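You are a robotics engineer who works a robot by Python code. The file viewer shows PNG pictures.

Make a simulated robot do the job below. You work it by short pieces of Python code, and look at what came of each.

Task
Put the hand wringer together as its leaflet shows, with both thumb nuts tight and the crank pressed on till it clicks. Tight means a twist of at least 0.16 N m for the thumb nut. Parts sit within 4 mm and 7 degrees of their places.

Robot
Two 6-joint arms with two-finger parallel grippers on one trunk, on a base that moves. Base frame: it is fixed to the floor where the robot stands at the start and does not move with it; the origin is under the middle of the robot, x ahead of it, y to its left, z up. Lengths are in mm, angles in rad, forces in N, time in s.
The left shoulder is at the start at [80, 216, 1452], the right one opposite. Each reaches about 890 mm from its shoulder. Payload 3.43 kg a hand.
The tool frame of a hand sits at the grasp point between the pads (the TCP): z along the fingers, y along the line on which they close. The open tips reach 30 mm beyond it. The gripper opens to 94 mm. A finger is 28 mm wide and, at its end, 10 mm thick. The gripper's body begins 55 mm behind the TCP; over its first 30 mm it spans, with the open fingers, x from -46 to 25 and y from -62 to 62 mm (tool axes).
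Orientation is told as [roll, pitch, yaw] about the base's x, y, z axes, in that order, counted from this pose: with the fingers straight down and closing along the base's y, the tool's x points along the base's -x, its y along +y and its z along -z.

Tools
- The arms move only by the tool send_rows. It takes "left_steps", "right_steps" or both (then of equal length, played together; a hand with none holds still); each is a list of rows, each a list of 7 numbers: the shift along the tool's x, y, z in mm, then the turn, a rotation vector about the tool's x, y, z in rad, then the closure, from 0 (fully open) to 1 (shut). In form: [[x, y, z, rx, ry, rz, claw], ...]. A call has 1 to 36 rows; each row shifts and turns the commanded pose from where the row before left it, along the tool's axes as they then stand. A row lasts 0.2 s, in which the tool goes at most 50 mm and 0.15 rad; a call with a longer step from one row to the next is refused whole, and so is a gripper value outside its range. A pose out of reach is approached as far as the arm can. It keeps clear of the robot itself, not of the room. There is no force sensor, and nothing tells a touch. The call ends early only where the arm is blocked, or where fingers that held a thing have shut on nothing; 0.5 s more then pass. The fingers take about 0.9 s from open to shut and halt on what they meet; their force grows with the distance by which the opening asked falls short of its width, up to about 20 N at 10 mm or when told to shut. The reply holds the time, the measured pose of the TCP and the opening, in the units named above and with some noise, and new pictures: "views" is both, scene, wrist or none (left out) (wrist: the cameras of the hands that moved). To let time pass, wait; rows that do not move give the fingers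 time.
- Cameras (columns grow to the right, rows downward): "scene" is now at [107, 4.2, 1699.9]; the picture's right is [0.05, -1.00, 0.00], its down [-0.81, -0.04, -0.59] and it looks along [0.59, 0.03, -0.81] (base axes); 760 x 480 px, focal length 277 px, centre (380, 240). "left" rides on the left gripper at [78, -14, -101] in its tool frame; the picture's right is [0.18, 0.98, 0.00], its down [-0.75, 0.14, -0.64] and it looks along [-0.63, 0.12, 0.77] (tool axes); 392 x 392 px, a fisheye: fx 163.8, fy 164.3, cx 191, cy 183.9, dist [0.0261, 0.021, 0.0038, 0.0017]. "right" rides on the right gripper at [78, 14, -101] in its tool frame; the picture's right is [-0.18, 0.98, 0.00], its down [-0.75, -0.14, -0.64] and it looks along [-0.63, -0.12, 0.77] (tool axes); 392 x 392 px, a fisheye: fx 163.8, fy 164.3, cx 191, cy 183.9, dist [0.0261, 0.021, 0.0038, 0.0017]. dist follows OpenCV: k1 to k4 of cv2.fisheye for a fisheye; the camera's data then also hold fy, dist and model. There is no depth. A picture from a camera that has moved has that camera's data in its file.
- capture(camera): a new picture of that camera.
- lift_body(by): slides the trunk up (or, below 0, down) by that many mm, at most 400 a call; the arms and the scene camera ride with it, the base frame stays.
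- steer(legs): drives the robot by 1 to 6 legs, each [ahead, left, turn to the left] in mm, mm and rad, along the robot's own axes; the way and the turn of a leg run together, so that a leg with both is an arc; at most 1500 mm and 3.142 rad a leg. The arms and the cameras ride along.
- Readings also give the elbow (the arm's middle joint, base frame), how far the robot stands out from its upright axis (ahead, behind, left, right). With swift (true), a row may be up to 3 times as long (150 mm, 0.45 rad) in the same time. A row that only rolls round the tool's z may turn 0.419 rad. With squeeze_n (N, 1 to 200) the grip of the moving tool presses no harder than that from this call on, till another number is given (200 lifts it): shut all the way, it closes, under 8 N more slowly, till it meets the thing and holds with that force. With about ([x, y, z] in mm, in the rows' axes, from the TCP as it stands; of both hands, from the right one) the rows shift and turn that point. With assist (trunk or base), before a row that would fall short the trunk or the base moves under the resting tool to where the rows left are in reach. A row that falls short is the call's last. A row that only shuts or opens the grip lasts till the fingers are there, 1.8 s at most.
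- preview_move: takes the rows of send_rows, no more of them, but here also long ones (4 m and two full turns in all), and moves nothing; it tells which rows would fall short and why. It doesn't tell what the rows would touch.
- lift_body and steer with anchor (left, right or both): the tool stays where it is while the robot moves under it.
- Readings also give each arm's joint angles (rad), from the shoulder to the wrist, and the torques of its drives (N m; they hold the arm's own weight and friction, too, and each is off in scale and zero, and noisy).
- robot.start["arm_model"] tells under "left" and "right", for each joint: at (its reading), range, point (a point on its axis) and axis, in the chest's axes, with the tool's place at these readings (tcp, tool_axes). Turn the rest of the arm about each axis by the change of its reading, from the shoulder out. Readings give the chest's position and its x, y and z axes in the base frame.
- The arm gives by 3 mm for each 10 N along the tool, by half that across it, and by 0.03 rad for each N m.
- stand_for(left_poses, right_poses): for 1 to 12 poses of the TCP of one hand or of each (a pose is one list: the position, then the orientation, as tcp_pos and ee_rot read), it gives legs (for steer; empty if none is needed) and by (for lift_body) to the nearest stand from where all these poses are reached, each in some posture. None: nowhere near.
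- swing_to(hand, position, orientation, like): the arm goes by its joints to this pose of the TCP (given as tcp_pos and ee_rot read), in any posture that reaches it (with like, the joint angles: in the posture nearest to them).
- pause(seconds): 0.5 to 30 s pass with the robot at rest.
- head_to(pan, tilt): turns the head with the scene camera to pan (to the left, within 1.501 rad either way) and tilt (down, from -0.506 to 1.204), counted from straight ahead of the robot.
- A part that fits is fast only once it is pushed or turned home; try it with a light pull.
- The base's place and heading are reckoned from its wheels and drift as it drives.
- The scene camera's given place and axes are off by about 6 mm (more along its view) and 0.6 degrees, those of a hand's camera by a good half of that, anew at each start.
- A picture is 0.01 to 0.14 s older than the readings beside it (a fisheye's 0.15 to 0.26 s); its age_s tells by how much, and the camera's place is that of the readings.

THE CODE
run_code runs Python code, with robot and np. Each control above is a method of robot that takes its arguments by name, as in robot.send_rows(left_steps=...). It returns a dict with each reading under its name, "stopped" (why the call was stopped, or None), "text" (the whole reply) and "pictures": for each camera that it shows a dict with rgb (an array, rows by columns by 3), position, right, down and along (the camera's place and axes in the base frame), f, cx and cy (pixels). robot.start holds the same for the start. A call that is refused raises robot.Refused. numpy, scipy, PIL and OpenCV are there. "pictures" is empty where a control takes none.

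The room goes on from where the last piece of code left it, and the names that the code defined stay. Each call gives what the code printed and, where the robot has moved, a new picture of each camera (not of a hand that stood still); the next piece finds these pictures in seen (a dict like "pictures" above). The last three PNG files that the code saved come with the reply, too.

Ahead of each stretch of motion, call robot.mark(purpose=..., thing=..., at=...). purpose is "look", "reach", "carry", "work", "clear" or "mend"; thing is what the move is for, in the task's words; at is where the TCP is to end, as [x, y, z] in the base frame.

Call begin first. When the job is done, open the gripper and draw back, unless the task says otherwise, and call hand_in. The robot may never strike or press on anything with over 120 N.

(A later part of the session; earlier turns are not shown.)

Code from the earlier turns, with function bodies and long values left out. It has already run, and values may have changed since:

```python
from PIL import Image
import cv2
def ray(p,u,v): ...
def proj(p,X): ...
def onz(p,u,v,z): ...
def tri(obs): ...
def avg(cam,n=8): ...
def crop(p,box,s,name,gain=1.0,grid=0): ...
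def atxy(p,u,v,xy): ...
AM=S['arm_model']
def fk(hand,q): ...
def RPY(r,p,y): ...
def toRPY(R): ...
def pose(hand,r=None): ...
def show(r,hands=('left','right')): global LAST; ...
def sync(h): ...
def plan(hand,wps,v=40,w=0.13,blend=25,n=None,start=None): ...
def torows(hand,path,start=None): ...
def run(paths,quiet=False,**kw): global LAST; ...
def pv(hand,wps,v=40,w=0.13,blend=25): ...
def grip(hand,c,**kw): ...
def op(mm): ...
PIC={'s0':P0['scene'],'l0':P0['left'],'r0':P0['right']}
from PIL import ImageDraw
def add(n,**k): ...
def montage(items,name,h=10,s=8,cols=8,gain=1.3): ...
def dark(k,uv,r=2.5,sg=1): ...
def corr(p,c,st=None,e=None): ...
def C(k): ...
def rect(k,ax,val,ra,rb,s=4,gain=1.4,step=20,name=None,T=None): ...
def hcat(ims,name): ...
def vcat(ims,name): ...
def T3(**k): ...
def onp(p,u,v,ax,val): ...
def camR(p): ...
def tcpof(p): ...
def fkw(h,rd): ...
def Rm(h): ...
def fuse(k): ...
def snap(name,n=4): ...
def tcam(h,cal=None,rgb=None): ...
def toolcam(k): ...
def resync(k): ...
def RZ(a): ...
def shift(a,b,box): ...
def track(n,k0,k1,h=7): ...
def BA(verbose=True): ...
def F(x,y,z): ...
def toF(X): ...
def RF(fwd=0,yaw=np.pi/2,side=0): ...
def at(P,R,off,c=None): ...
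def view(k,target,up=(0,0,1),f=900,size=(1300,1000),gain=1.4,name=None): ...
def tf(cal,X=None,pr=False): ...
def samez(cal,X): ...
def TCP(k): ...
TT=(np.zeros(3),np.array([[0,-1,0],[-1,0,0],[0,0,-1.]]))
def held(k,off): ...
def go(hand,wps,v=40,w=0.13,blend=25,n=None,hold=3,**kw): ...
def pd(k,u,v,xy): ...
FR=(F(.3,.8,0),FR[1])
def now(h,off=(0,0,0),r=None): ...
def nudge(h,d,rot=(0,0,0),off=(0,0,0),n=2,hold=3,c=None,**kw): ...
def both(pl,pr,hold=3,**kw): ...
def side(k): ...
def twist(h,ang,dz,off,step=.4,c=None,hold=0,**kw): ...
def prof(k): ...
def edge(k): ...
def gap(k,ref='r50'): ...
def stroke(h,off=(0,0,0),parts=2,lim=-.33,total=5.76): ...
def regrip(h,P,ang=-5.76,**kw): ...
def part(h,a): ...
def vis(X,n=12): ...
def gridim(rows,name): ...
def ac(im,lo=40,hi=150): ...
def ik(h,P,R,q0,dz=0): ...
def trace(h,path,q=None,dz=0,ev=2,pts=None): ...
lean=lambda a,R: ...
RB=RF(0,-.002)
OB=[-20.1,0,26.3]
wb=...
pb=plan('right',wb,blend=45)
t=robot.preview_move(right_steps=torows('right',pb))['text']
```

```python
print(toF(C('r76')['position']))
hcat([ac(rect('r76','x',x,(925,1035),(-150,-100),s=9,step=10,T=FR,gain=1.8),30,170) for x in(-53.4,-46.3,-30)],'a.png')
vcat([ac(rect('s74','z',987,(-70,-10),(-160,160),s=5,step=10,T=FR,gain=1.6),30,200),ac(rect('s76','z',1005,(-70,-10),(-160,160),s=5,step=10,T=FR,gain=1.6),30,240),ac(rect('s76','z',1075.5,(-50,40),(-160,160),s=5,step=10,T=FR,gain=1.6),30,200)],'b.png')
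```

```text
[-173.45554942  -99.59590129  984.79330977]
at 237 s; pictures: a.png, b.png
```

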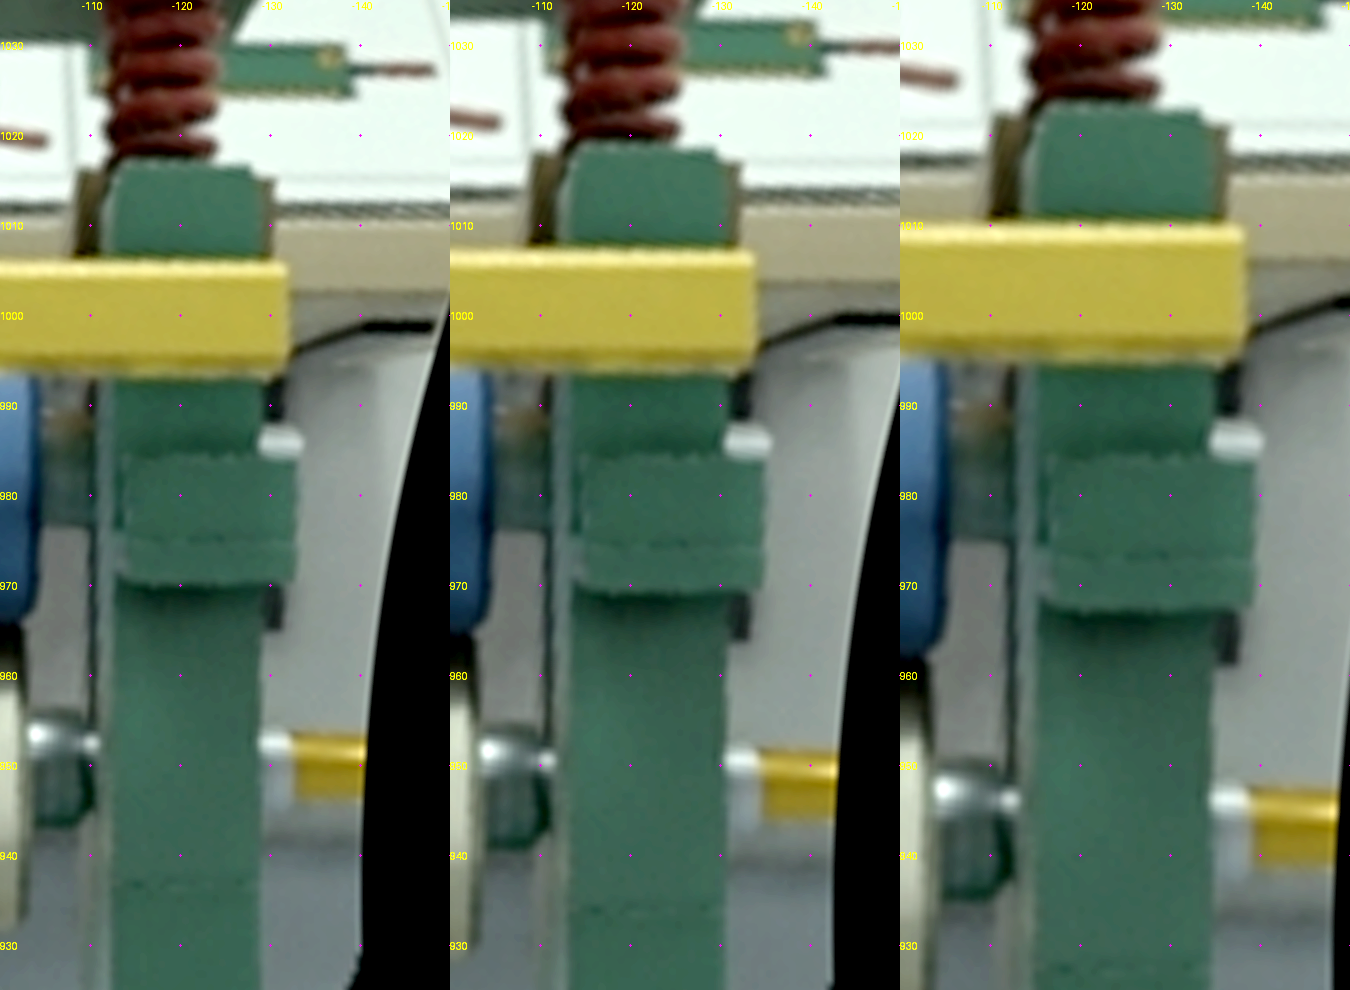

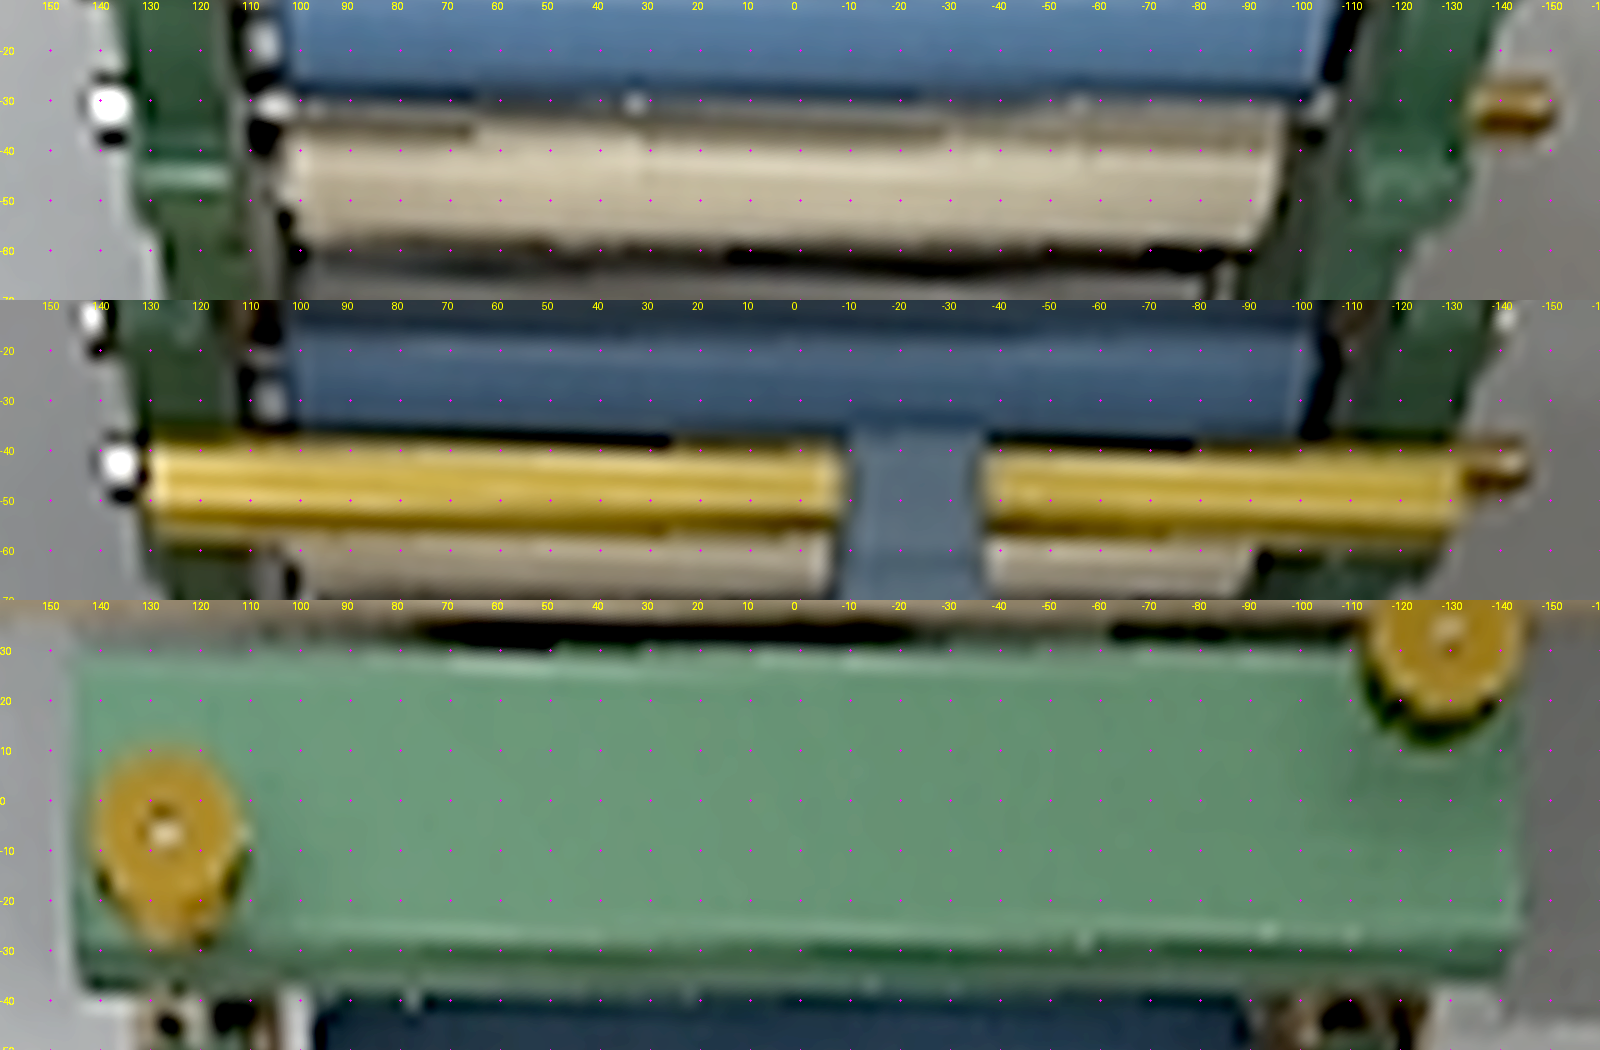

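```python
resync('r76')
go('right',[at(F(-36.2,0,992),RF(np.pi/2),OB)],n=3)
snap('r77');snap('s77');held('r77',OB);held('r77',[109.9,0,26.3]);held('r77',[-150.1,0,26.3])
def barview(k,s):
    t,R=TCP(k);x=toF(t+R@[109.9,0,21.3])[0];z=toF(t+R@OB)[2]
    hcat([ac(rect(k,'x',x,(950,1030),(-150,-100),s=9,step=10,T=FR,gain=1.8),30,170) for x in(x,-46.3,-30)],'a.png')
    vcat([ac(rect('s74','z',984.5,(-70,-10),(-160,160),s=5,step=10,T=FR,gain=1.6),30,200),ac(rect(s,'z',z+5,(-70,-10),(-160,160),s=5,step=10,T=FR,gain=1.6),30,240)],'b.png')
barview('r77','s77')
```

```text
t 238.4 stopped None chest [218.2, -135.0, 1443.8]
right [751.8, -155.5, 992.5] [-1.572, 0.007, 1.67] open 11.1 | cmd [ 751.6 -156.1  992. ] [-1.571  0.     1.668]
   q [-0.6, -0.113, 0.0, 1.52, -1.854, -0.539, 0.319] tq [1.04, 8.24, -1.83, 7.86, -0.58, -0.28, -0.1]
r77 tcp [ 752.  -155.   991.9] [-1.572   0.0067  1.669 ] d [-0.1  0.3 -0.5] [-0.2 -0.5  0.6] [ 0.6  0.4 -0.2]
held [-35.7   1.1 991.8] rpy [-1.572   0.0067  1.572 ]
held [ -35.6 -128.9  992.7] rpy [-1.572   0.0067  1.572 ]
held [-35.9 131.1 990.9] rpy [-1.572   0.0067  1.572 ]
at 238 s; pictures: scene, right, a.png, b.png
```

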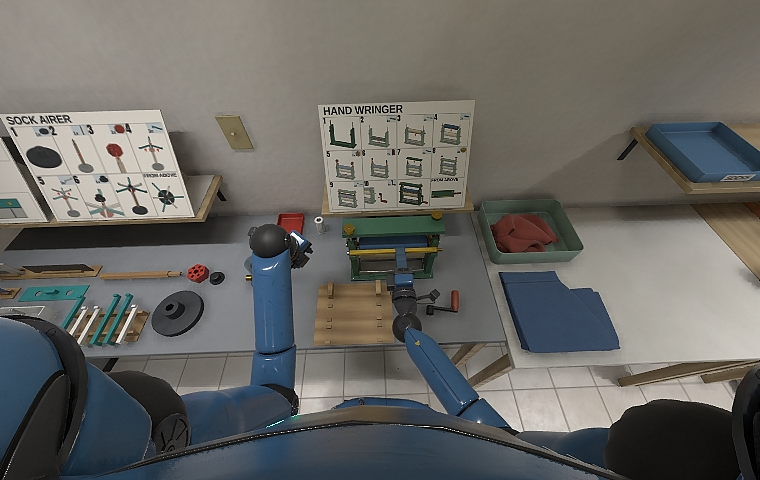

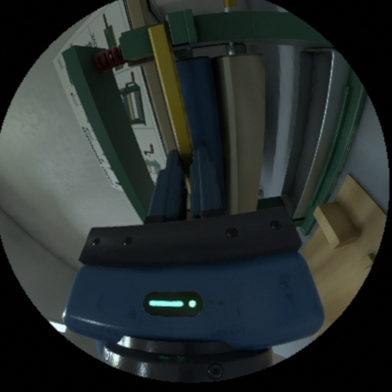

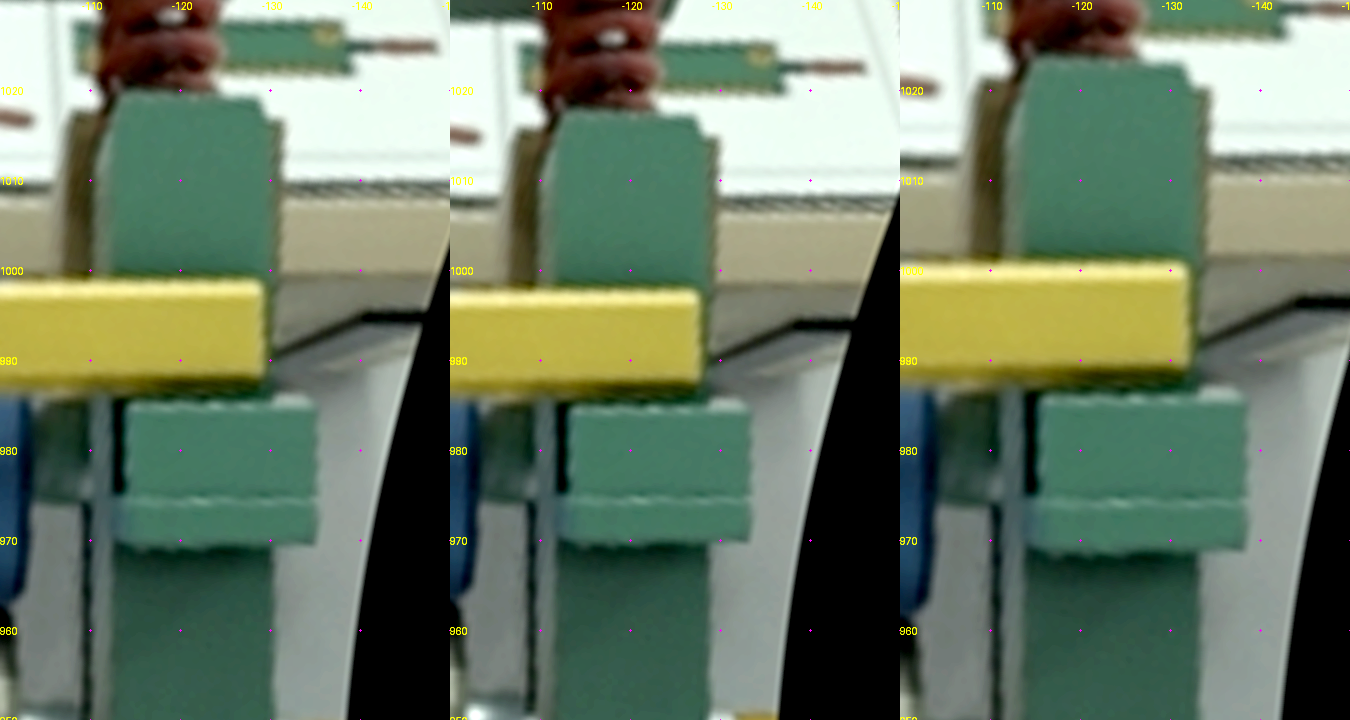

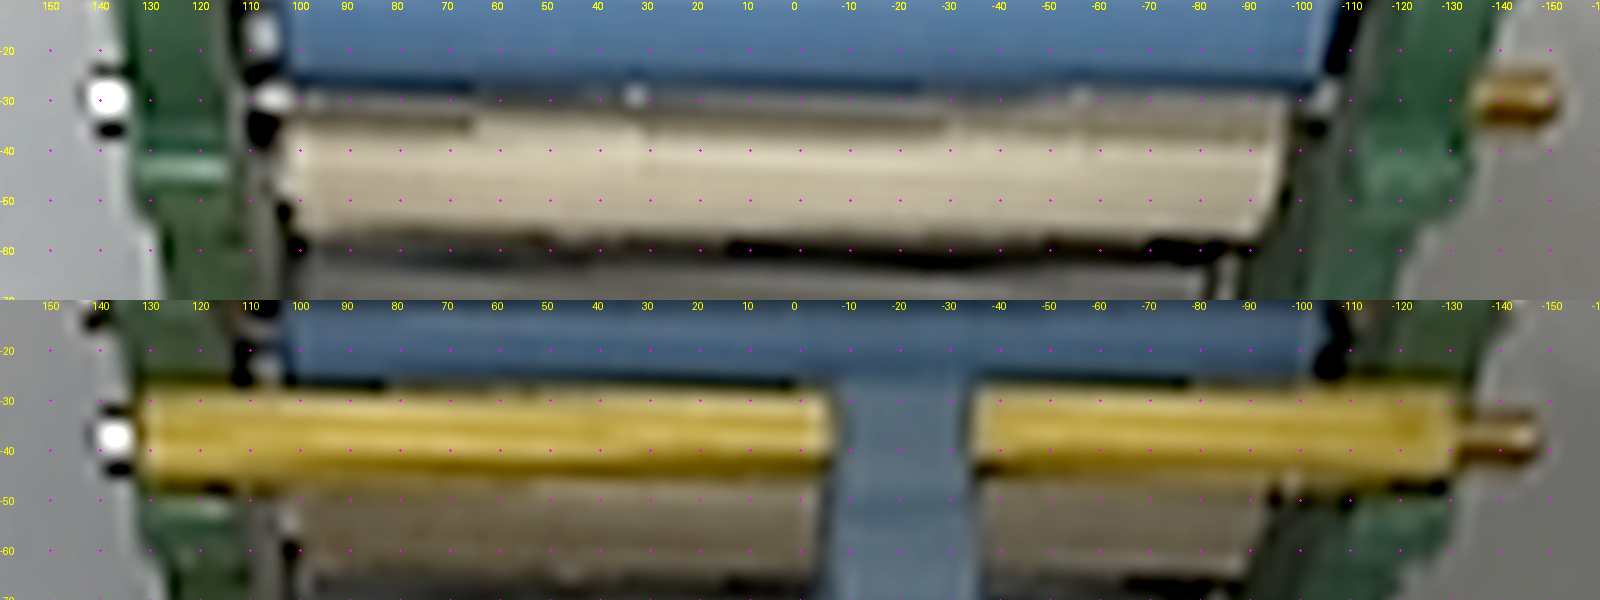

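```python
nudge('right',[0,.3,-11.5],n=4)
snap('r78');snap('s78');held('r78',OB);held('r78',[109.9,0,26.3]);held('r78',[-150.1,0,26.3])
barview('r78','s78')
```

```text
t 239.9 stopped None chest [217.9, -135.1, 1443.8]
right [751.2, -155.2, 981.9] [-1.573, 0.003, 1.669] open 11.1 | cmd [ 751.6 -155.8  980.5] [-1.571  0.     1.668]
   q [-0.6, -0.103, 0.0, 1.473, -1.911, -0.552, 0.389] tq [0.71, 8.0, -1.62, 7.72, -0.57, -0.3, -0.19]
r78 tcp [ 751.9 -155.4  981.8] [-1.573   0.0033  1.6682] d [ 0.3 -0.4  0.5] [-0.7  0.2  0.1] [ 0.7  0.4 -1.2]
held [-35.9   0.7 981.8] rpy [-1.573   0.0033  1.5712]
held [ -35.9 -129.3  982.2] rpy [-1.573   0.0033  1.5712]
held [-36.  130.7 981.3] rpy [-1.573   0.0033  1.5712]
at 240 s; pictures: scene, right, a.png, b.png
```

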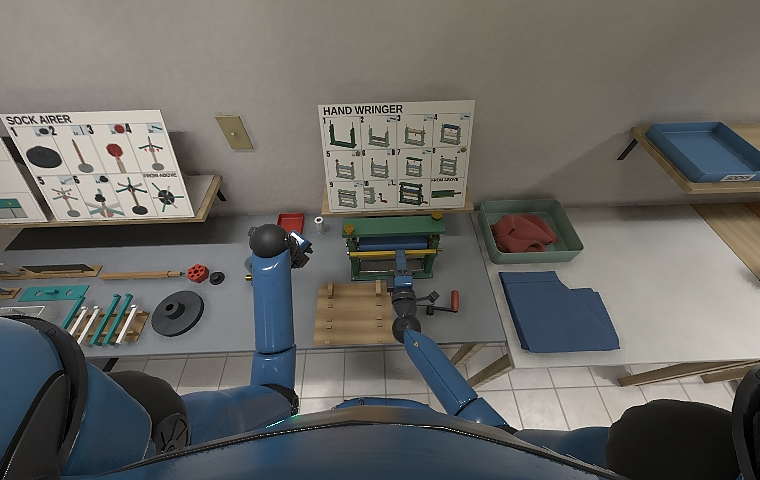

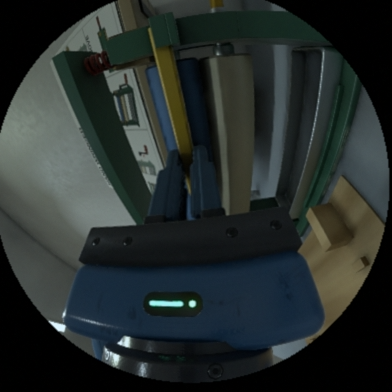

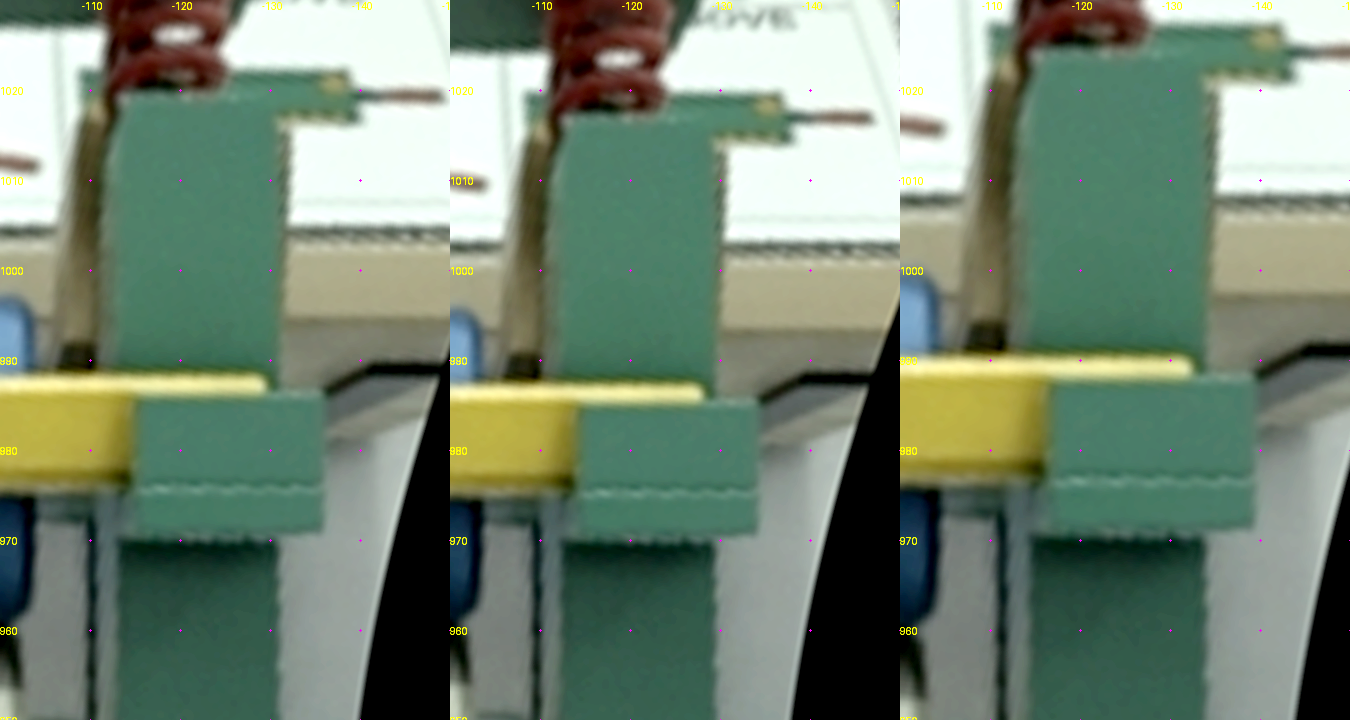

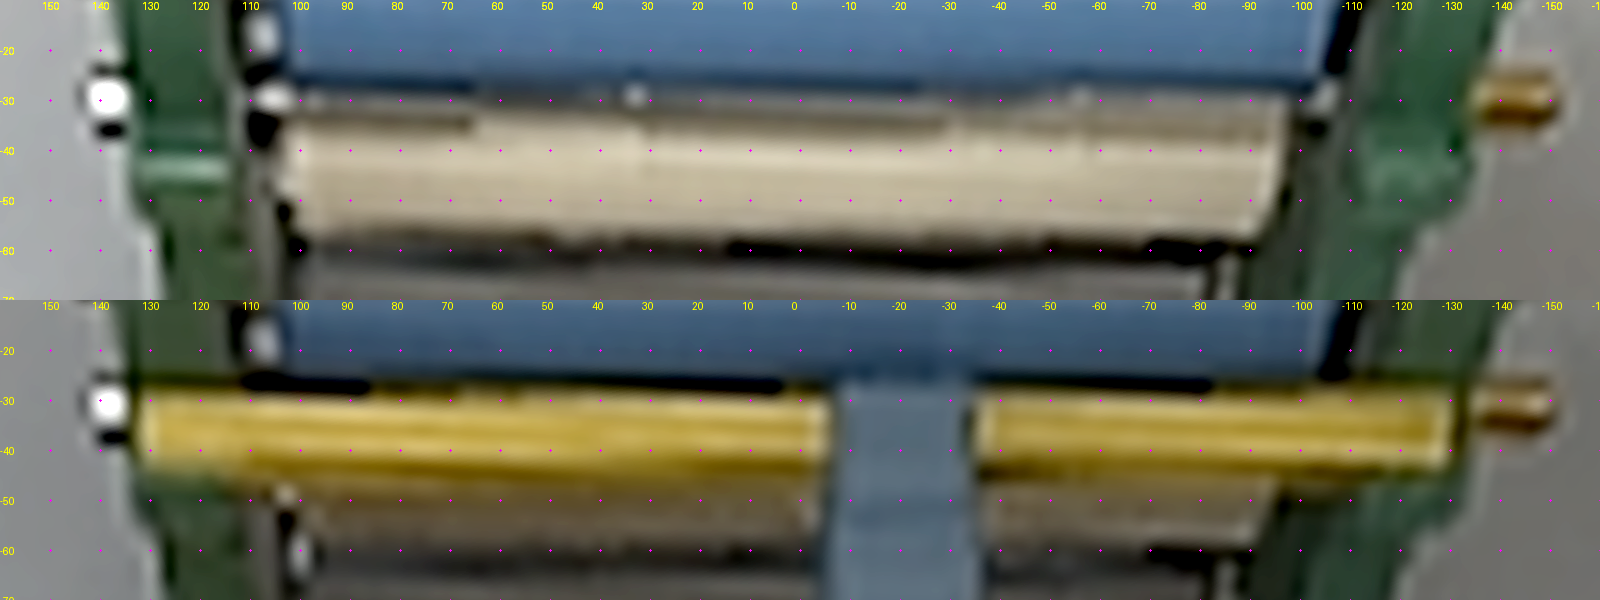

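```python
ks=['r66','r65','r25','r43','r62','r44','l72','s74']
for k in ks: print(k,toF(C(k)['position']).round(0))
ims=[rect(k,'z',832,(-185,-70),(-245,-105),s=3.7,step=20,T=FR,gain=1.6) for k in ks]
gridim([ims[:3],ims[3:6],ims[6:]],'a.png')
for o in vis(F(-150,-130,832),25): print(o[1:],end=' ')
```

```text
r66 [-247. -270. 1036.]
r65 [-247. -271. 1036.]
r25 [ -78. -108. 1140.]
r43 [ -16. -128. 1167.]
r62 [-229.  -43. 1037.]
r44 [-229.  -44. 1098.]
l72 [  30.  -47. 1211.]
s74 [-490.   48. 1697.]
('r6', np.float64(1.1), [-139.0, -72.0, 1033.0]) ('r7', np.float64(1.11), [-139.0, -72.0, 1033.0]) ('r29', np.float64(0.33), [-309.0, -39.0, 967.0]) ('r64', np.float64(0.41), [-228.0, -44.0, 1036.0]) ('r62', np.float64(0.41), [-229.0, -43.0, 1037.0]) ('r27', np.float64(0.28), [-306.0, -41.0, 995.0]) ('r16', np.float64(1.13), [-22.0, -77.0, 1048.0]) ('r15', np.float64(1.13), [-22.0, -76.0, 1050.0]) ('r66', np.float64(0.71), [-247.0, -270.0, 1036.0]) ('r65', np.float64(0.71), [-247.0, -271.0, 1036.0]) ('r44', np.float64(0.44), [-229.0, -44.0, 1098.0]) ('r46', np.float64(0.44), [-229.0, -44.0, 1098.0]) ('r47', np.float64(0.44), [-229.0, -44.0, 1098.0]) ('r48', np.float64(0.44), [-229.0, -44.0, 1098.0]) ('r49', np.float64(0.44), [-229.0, -44.0, 1098.0]) ('r50', np.float64(0.44), [-229.0, -43.0, 1098.0]) ('r52', np.float64(0.44), [-229.0, -44.0, 1098.0]) ('r53', np.float64(0.44), [-228.0, -44.0, 1098.0]) ('r550', np.float64(0.44), [-228.0, -44.0, 1098.0]) ('r551', np.float64(0.44), [-228.0, -44.0, 1098.0]) ('r56', np.float64(0.44), [-228.0, -44.0, 1098.0]) ('r59', np.float64(0.44), [-229.0, -43.0, 1098.0]) ('r61', np.float64(0.44), [-229.0, -43.0, 1097.0]) ('r51', np.float64(0.44), [-229.0, -43.0, 1098.0]) ('r54', np.float64(0.44), [-229.0, -43.0, 1098.0])
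at 240 s; pictures: a.png
```

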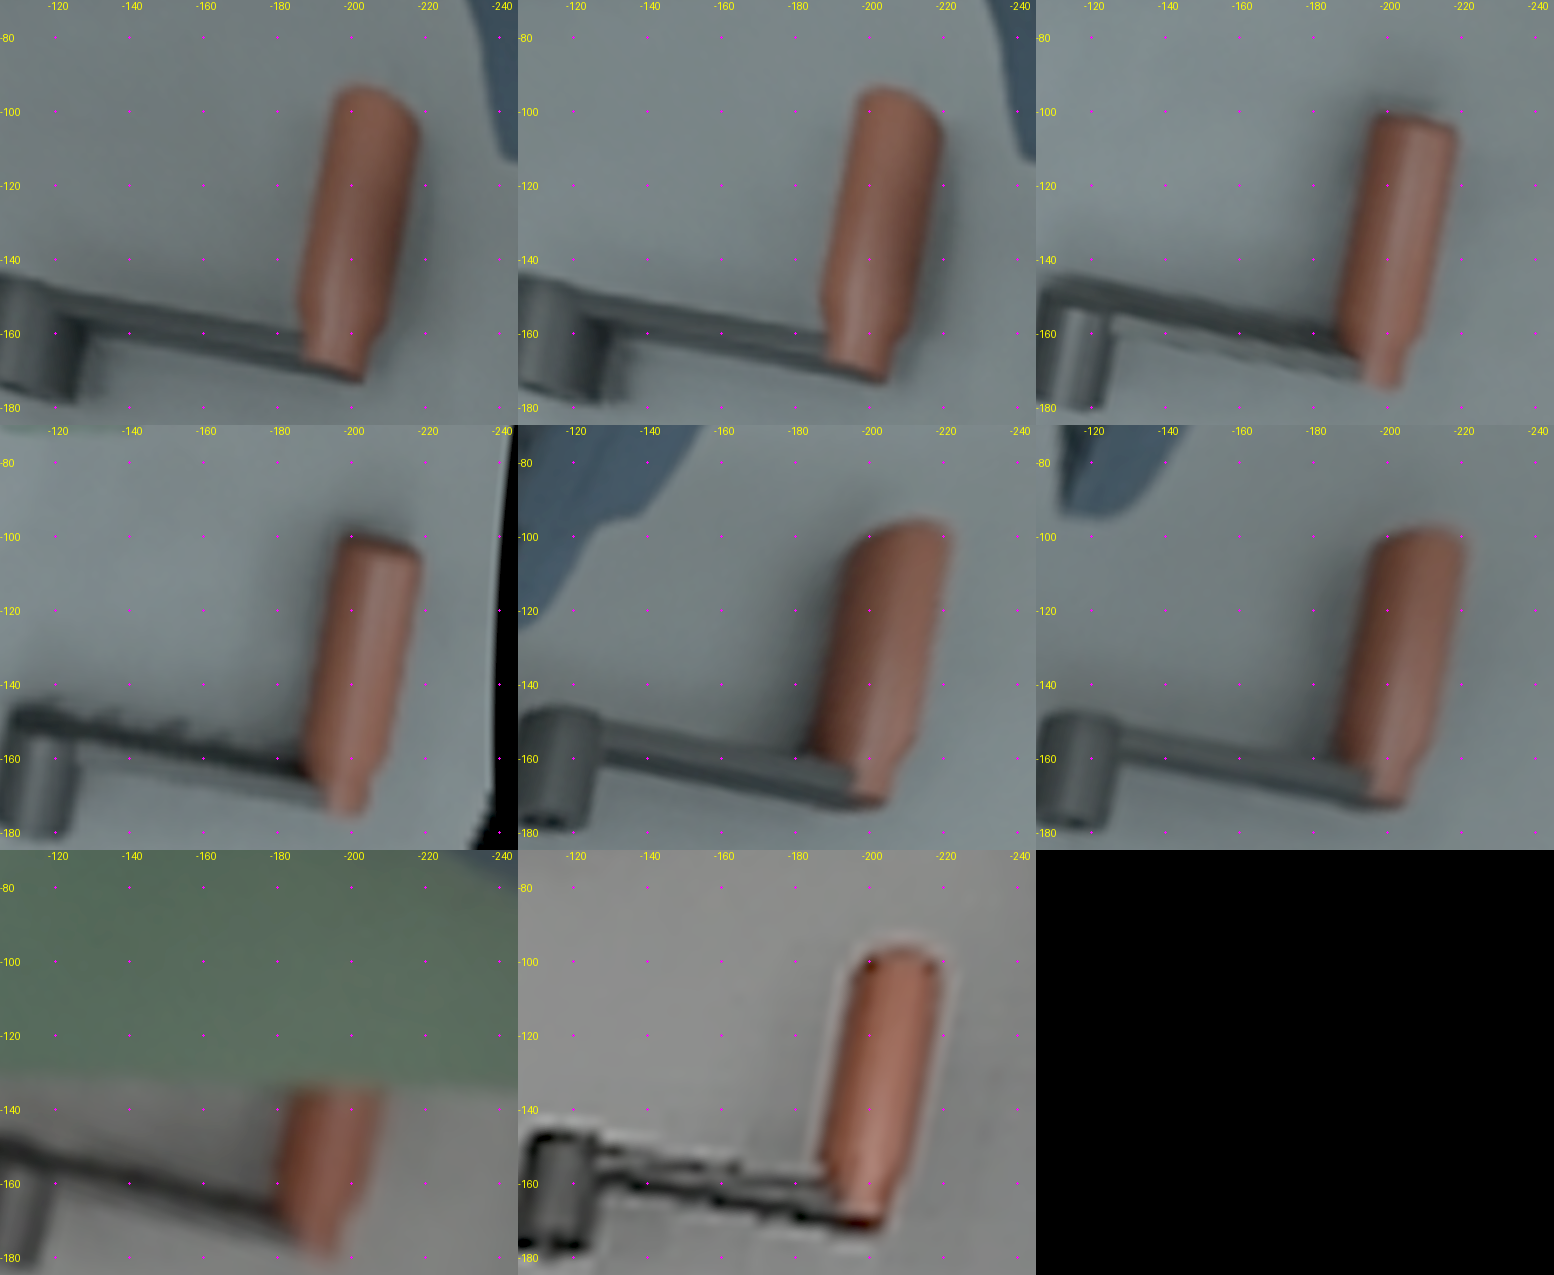

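```python
gridim([[view(k,F(-165,-125,832),f=1500,size=(520,420),gain=1.7) for k in ks] for ks in(('r29','r27','r62'),('r66','r25','r43'))],'a.png')
for o in vis(F(0,-158,937),25): print(o[1:],end=' ')
gridim([[view(k,F(0,-155,938),f=1700,size=(400,350),gain=1.5) for k in ks] for ks in(('r76','r25','r43','r41'),('l69','l71','l68','r74'))],'b.png')
```

```text
('r75', np.float64(1.13), [-105.0, -271.0, 952.0]) ('r74', np.float64(1.06), [-104.0, -272.0, 968.0]) ('r78', np.float64(1.09), [-161.0, -98.0, 966.0]) ('r77', np.float64(1.1), [-161.0, -98.0, 976.0]) ('r21', np.float64(1.14), [-24.0, -80.0, 1096.0]) ('r20', np.float64(1.15), [-24.0, -79.0, 1097.0]) ('r76', np.float64(1.07), [-173.0, -100.0, 985.0]) ('r25', np.float64(0.34), [-78.0, -108.0, 1140.0]) ('r26', np.float64(0.33), [-79.0, -107.0, 1140.0]) ('r14', np.float64(1.05), [-29.0, -78.0, 1149.0]) ('r19', np.float64(1.06), [-26.0, -77.0, 1148.0]) ('r43', np.float64(0.83), [-16.0, -128.0, 1167.0]) ('r42', np.float64(0.83), [-17.0, -127.0, 1171.0]) ('r32', np.float64(0.38), [-77.0, -110.0, 1171.0]) ('r33', np.float64(0.38), [-77.0, -110.0, 1171.0]) ('r31', np.float64(0.38), [-78.0, -110.0, 1174.0]) ('r24', np.float64(0.4), [-76.0, -107.0, 1178.0]) ('r41', np.float64(0.81), [-16.0, -128.0, 1201.0]) ('r40', np.float64(0.81), [-18.0, -126.0, 1205.0]) ('r30', np.float64(0.4), [-79.0, -110.0, 1192.0]) ('r64', np.float64(0.55), [-228.0, -44.0, 1036.0]) ('r62', np.float64(0.55), [-229.0, -43.0, 1037.0]) ('r39', np.float64(0.8), [-24.0, -128.0, 1222.0]) ('r65', np.float64(0.7), [-247.0, -271.0, 1036.0]) ('r66', np.float64(0.7), [-247.0, -270.0, 1036.0])
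at 240 s; pictures: a.png, b.png
```

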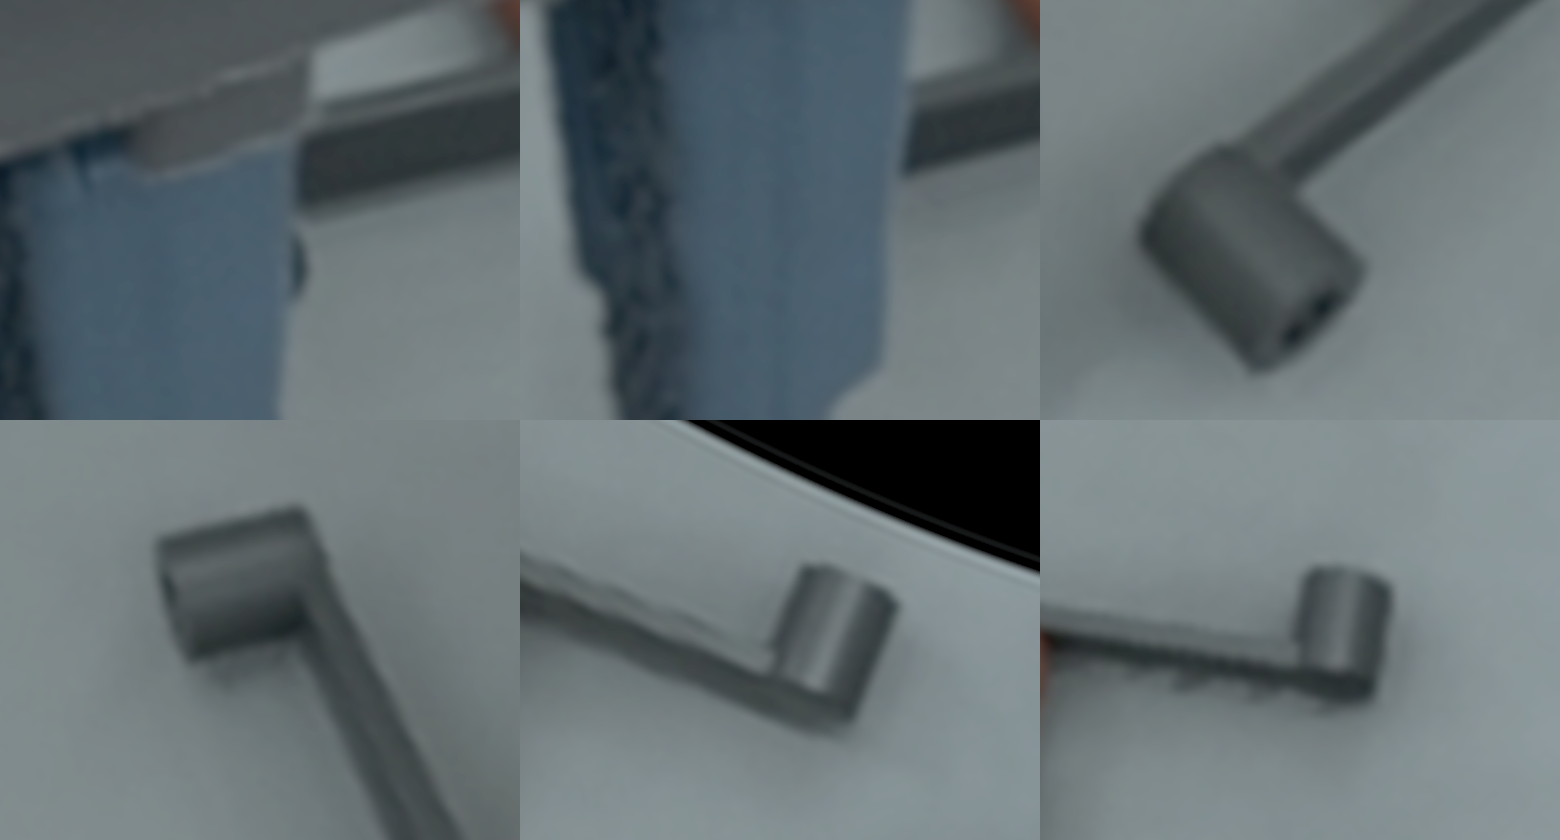

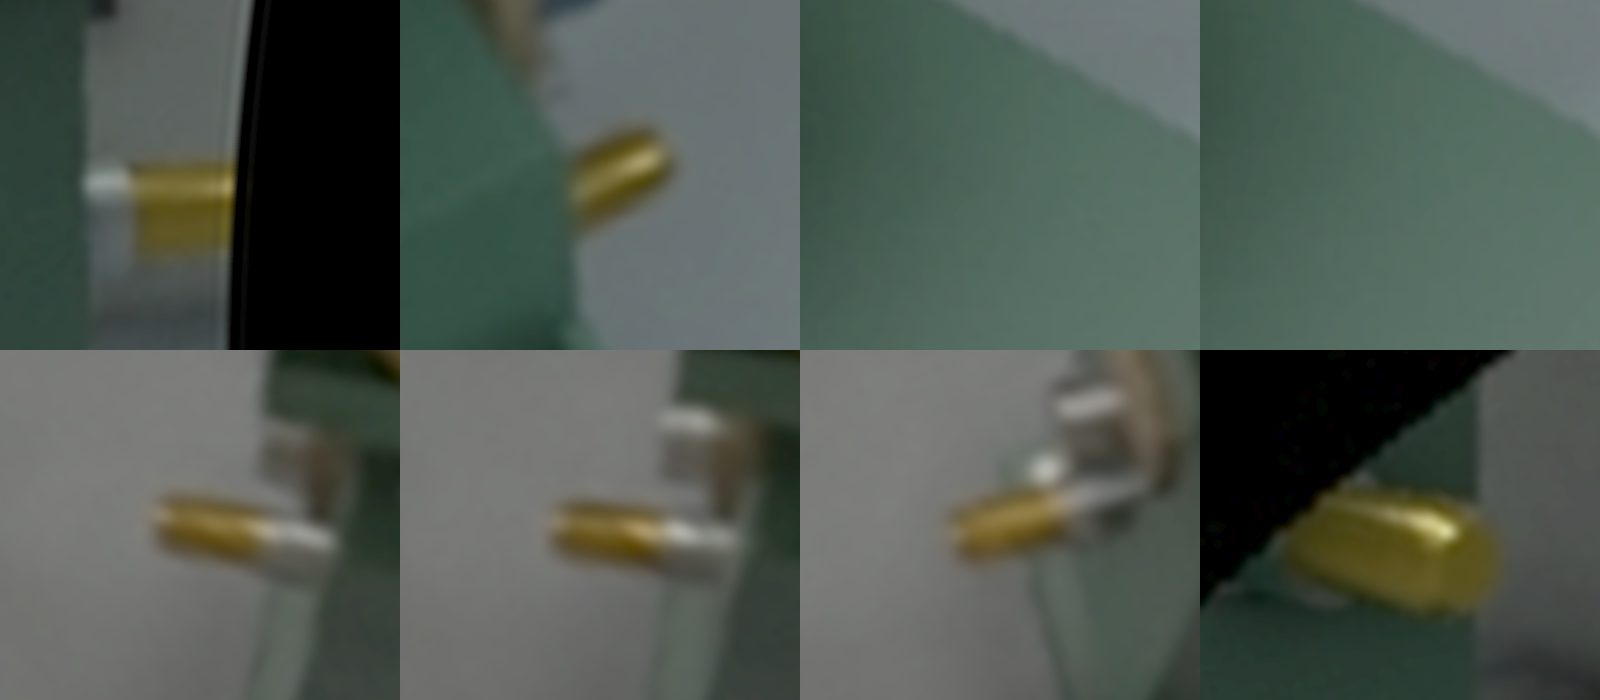

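```python
def circ(c,u,v,r,n=36): 
    t=np.linspace(0,2*np.pi,n+1)[:,None];return np.array(c)+r*(np.cos(t)*np.array(u)+np.sin(t)*np.array(v))
ex,ey,ez=np.eye(3)
def crank_model(Lh=28,rh=10,L=85,ta=8,wa=12,rk=11,Lk=90):
    # x: hub axis from mouth to back, -y: arm
    m=[circ([0,0,0],ey,ez,rh),circ([0,0,0],ey,ez,5.5),circ([Lh,0,0],ey,ez,rh),circ([Lk,-L,0],ey,ez,rk),circ([Lh+8,-L,0],ey,ez,rk),circ([Lh-ta,-L,0],ey,ez,wa/2)]
    for x in(Lh-ta,Lh):
        for z in(-wa/2,wa/2): m.append(np.array([[x,-8,z],[x,-L,z]]))
    return m
def ov(k,lines,target,f=1500,size=(520,420),gain=1.7,up=(0,0,1),col=(0,255,255)):
    p=C(k) if isinstance(k,str) else k
    z=np.array(target,float)-p['position'];z/=np.linalg.norm(z);x=np.cross(z,up);x/=np.linalg.norm(x);y=np.cross(z,x)
    U,V=np.meshgrid(np.arange(size[0])-size[0]/2,np.arange(size[1])-size[1]/2)
    uv=proj(p,p['position']+U[...,None]*x+V[...,None]*y+f*z).astype(np.float32)
    im=Image.fromarray((255*(cv2.remap(p['rgb'],uv[...,0],uv[...,1],cv2.INTER_LANCZOS4)/255.)**(1/gain)).astype(np.uint8))
    d=ImageDraw.Draw(im)
    for L in lines:
        L=np.array(L,float)
        if len(L)==2: L=np.linspace(L[0],L[1],25)
        q=L-p['position']
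        for a,b in zip(f*(q@x)/(q@z)+size[0]/2,f*(q@y)/(q@z)+size[1]/2): d.ellipse([a-.8,b-.8,a+.8,b+.8],fill=col)
    return im
CK=(F(-177.5,-113.3,832.3),FR[1]@RZ(-.17))
W=lambda m,T:[T[0]+L@T[1].T for L in m]
M=W(crank_model(),CK)
gridim([[ov(k,M,CK[0]+CK[1]@[42,-42,0],f=3.9*np.linalg.norm(C(k)['position']-CK[0]-CK[1]@[42,-42,0]),size=(520,440),up=CK[1][:,0]) for k in ks] for ks in(('r66','r65','r62'),('r44','r25','r43'))],'a.png')
def shaft(x=0,z=936.5,y0=-147,y1=-167,r=5): return [circ([x,y0,z],ex,ez,r),circ([x,y0,z],ex,ez,6),circ([x,y1,z],ex,ez,r)]
S=W(shaft(),FR)
gridim([[ov(k,S,F(0,-155,938),f=9*np.linalg.norm(C(k)['position']-F(0,-155,938)),size=(400,300),gain=1.5) for k in ks] for ks in(('r76','r77','r78','r25'),('l69','l71','l68','r74'),('r75','r26','r32','s74'))],'b.png')
```

```text
at 240 s; pictures: a.png, b.png
```

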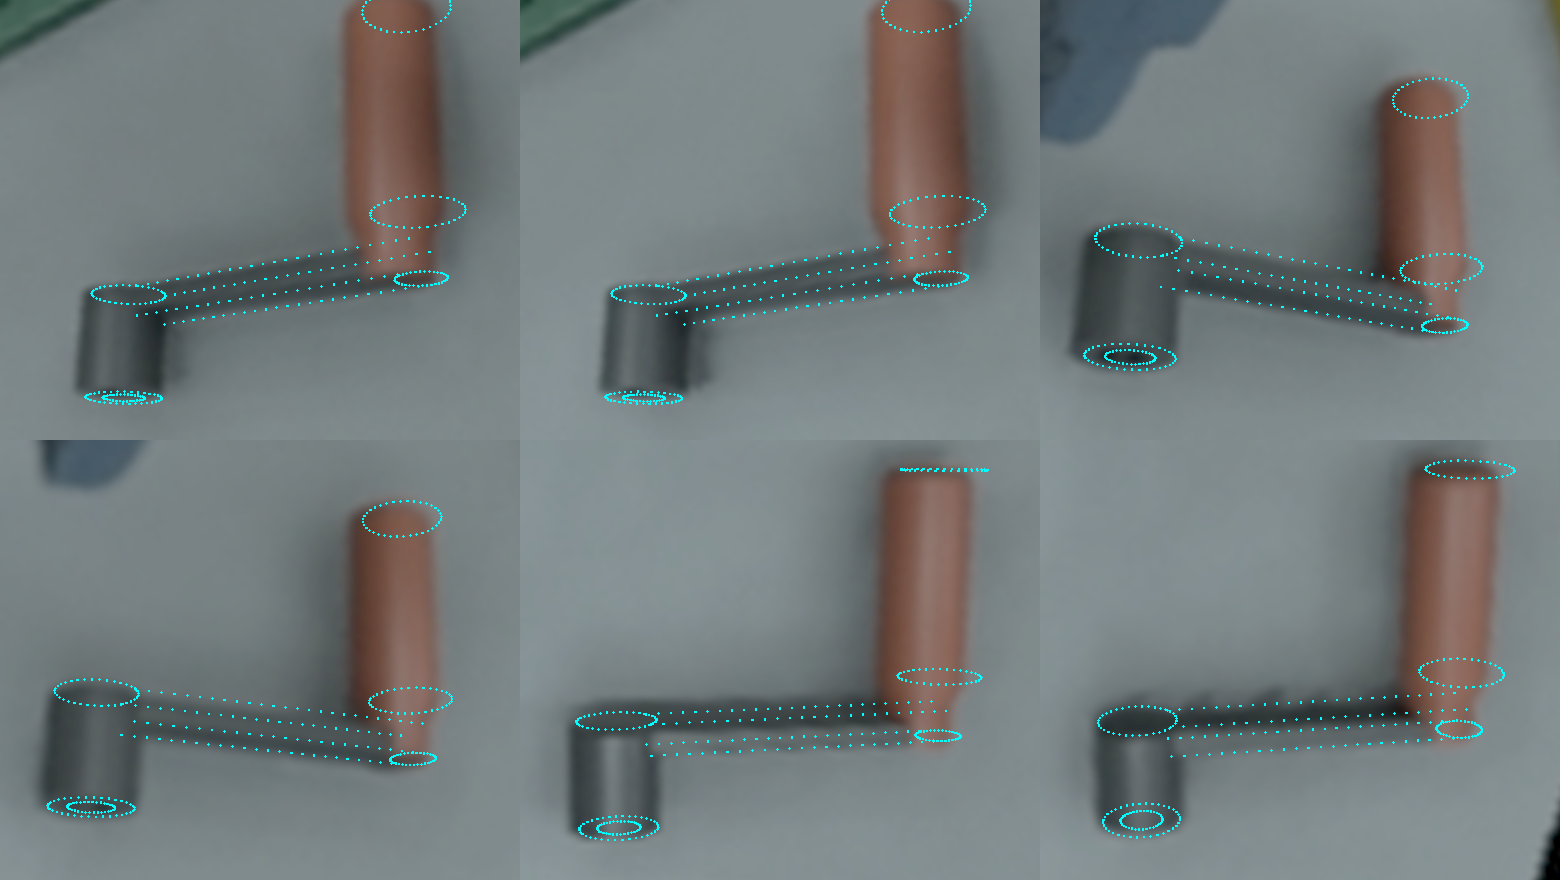

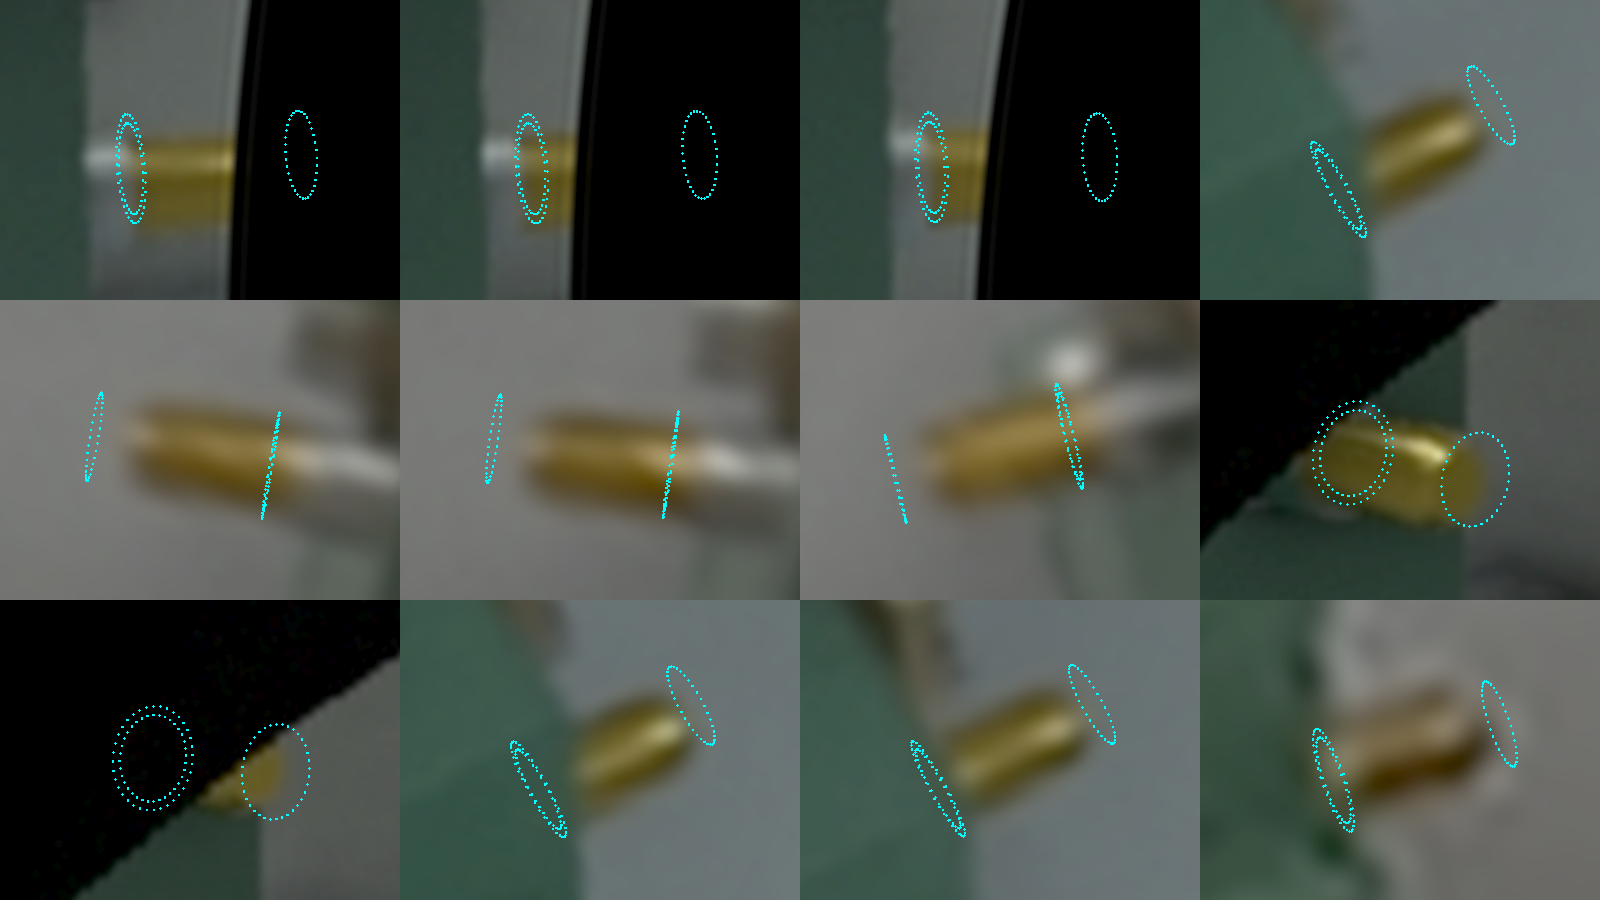

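```python
CK=(F(-178,-112,832.8),FR[1]@RZ(-.175))
GC=CK[0]+CK[1]@[23.3,-26.5,0];GC[2]=854
RC=RF(0,-np.pi/2-.175)
OC=RC.T@(CK[0]-GC);print(toF(GC),OC)
RE=RF(np.pi/2,np.pi)
PEnd=at(F(0,-144,935.3),RE,OC)[0];print(toF(PEnd))
for dy in(0,80,130,180):
    print('R',dy,ik('right',GC-[0,dy,0],RC,[0,0,0,1.5,0,-1.5,1.5])[0].round(2),[ik('right',PEnd-[0,dy+e,0],RE,[0,0,0,1.5,2,-.5,1])[0].round(2) for e in(0,30)])
for dz in(0,-60,-120,-180):
    print('L',dz,ik('left',GC,RC,[-.8,0,0,1.5,0,-1.5,2.4],dz),[ik('left',PEnd-[0,e,0],RE,[.8,0.5,0,1.,2,-1,1],dz) for e in(30,)])
print(AM['left']['axis'],AM['left']['range'])
```

```text
[-159.66973729 -142.15197289  854.        ] [ 26.5 -23.3  21.2]
[ -21.2 -167.3  908.8]
R 0 [-0.16  0.04  0.    1.57  0.   -1.61  1.82] [array([-0.09, -0.01,  0.  ,  1.12,  3.15, -0.45, -0.01]), array([ 0.01, -0.01,  0.  ,  1.13,  2.93, -0.46,  0.19])]
R 80 [ 0.06  0.03  0.    1.58 -0.   -1.61  1.6 ] [array([ 0.17,  0.  ,  0.  ,  1.11,  2.6 , -0.52,  0.48]), array([ 0.27,  0.02,  0.  ,  1.09,  2.45, -0.57,  0.61])]
R 130 [ 0.2   0.05  0.    1.56 -0.   -1.61  1.47] [array([ 0.33,  0.04,  0.  ,  1.07,  2.36, -0.61,  0.68]), array([ 0.42,  0.07,  0.  ,  1.03,  2.26, -0.67,  0.76])]
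R 180 [ 0.32  0.08  0.    1.52 -0.   -1.6   1.34] [array([ 0.47,  0.1 ,  0.  ,  1.  ,  2.21, -0.71,  0.8 ]), array([ 0.55,  0.14,  0.  ,  0.94,  2.14, -0.78,  0.84])]
L 0 (array([-0.7944172 ,  0.53943344,  0.        ,  0.85202105,  0.00014598, -1.39146125,  5.41467665]), np.float64(4.949559743102828e-06)) [(array([-0.94793386,  0.68239018,  0.        ,  0.21804389,  1.2278647 ,  1.05608708,  2.31093967]), np.float64(0.19387088992206497))]
L -60 (array([-0.79440343,  0.49576237,  0.        ,  1.11647157,  0.00014309, -1.61224129,  5.41469485]), np.float64(3.90866489895935e-06)) [(array([-0.9568528 ,  0.73907258,  0.        ,  0.21808289,  1.25010737,  1.10369064,  2.25346508]), np.float64(0.07666866978496548))]
L -120 (array([-0.79438963,  0.49936194,  0.        ,  1.29854238,  0.00014615, -1.79791184,  5.41470803]), np.float64(3.6287086035035624e-06)) [(array([-0.96261002,  0.63236327,  0.        ,  0.58522612,  1.37300325,  1.08092609,  1.97365622]), np.float64(1.0339133395159438e-05))]
L -180 (array([-0.79437583,  0.53438238,  0.        ,  1.43144472,  0.00015367, -1.96583466,  5.41472046]), np.float64(3.5753960532757068e-06)) [(array([-0.96257598,  0.53087283,  0.        ,  0.96324735,  1.52648914,  1.04720242,  1.65941404]), np.float64(4.7425554928950445e-06))]
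[[-0.0002, -0.0001, 1.0], [0.3697, -0.9291, 0.0], [0.0, 0.0, 0.0], [0.3697, -0.9291, 0.0], [-0.8676, -0.3452, -0.3579], [0.3697, -0.9291, 0.0], [-0.0002, -0.0001, 1.0]] [[-1.8675, 1.8675], [-1.15192, 2.16421], [0.0, 0.0], [0.03491, 2.56563], [-2.86234, 2.86234], [-2.00713, 2.00713], [-3.00197, 3.00197]]
at 240 s; pictures: none, as the robot has not moved
```

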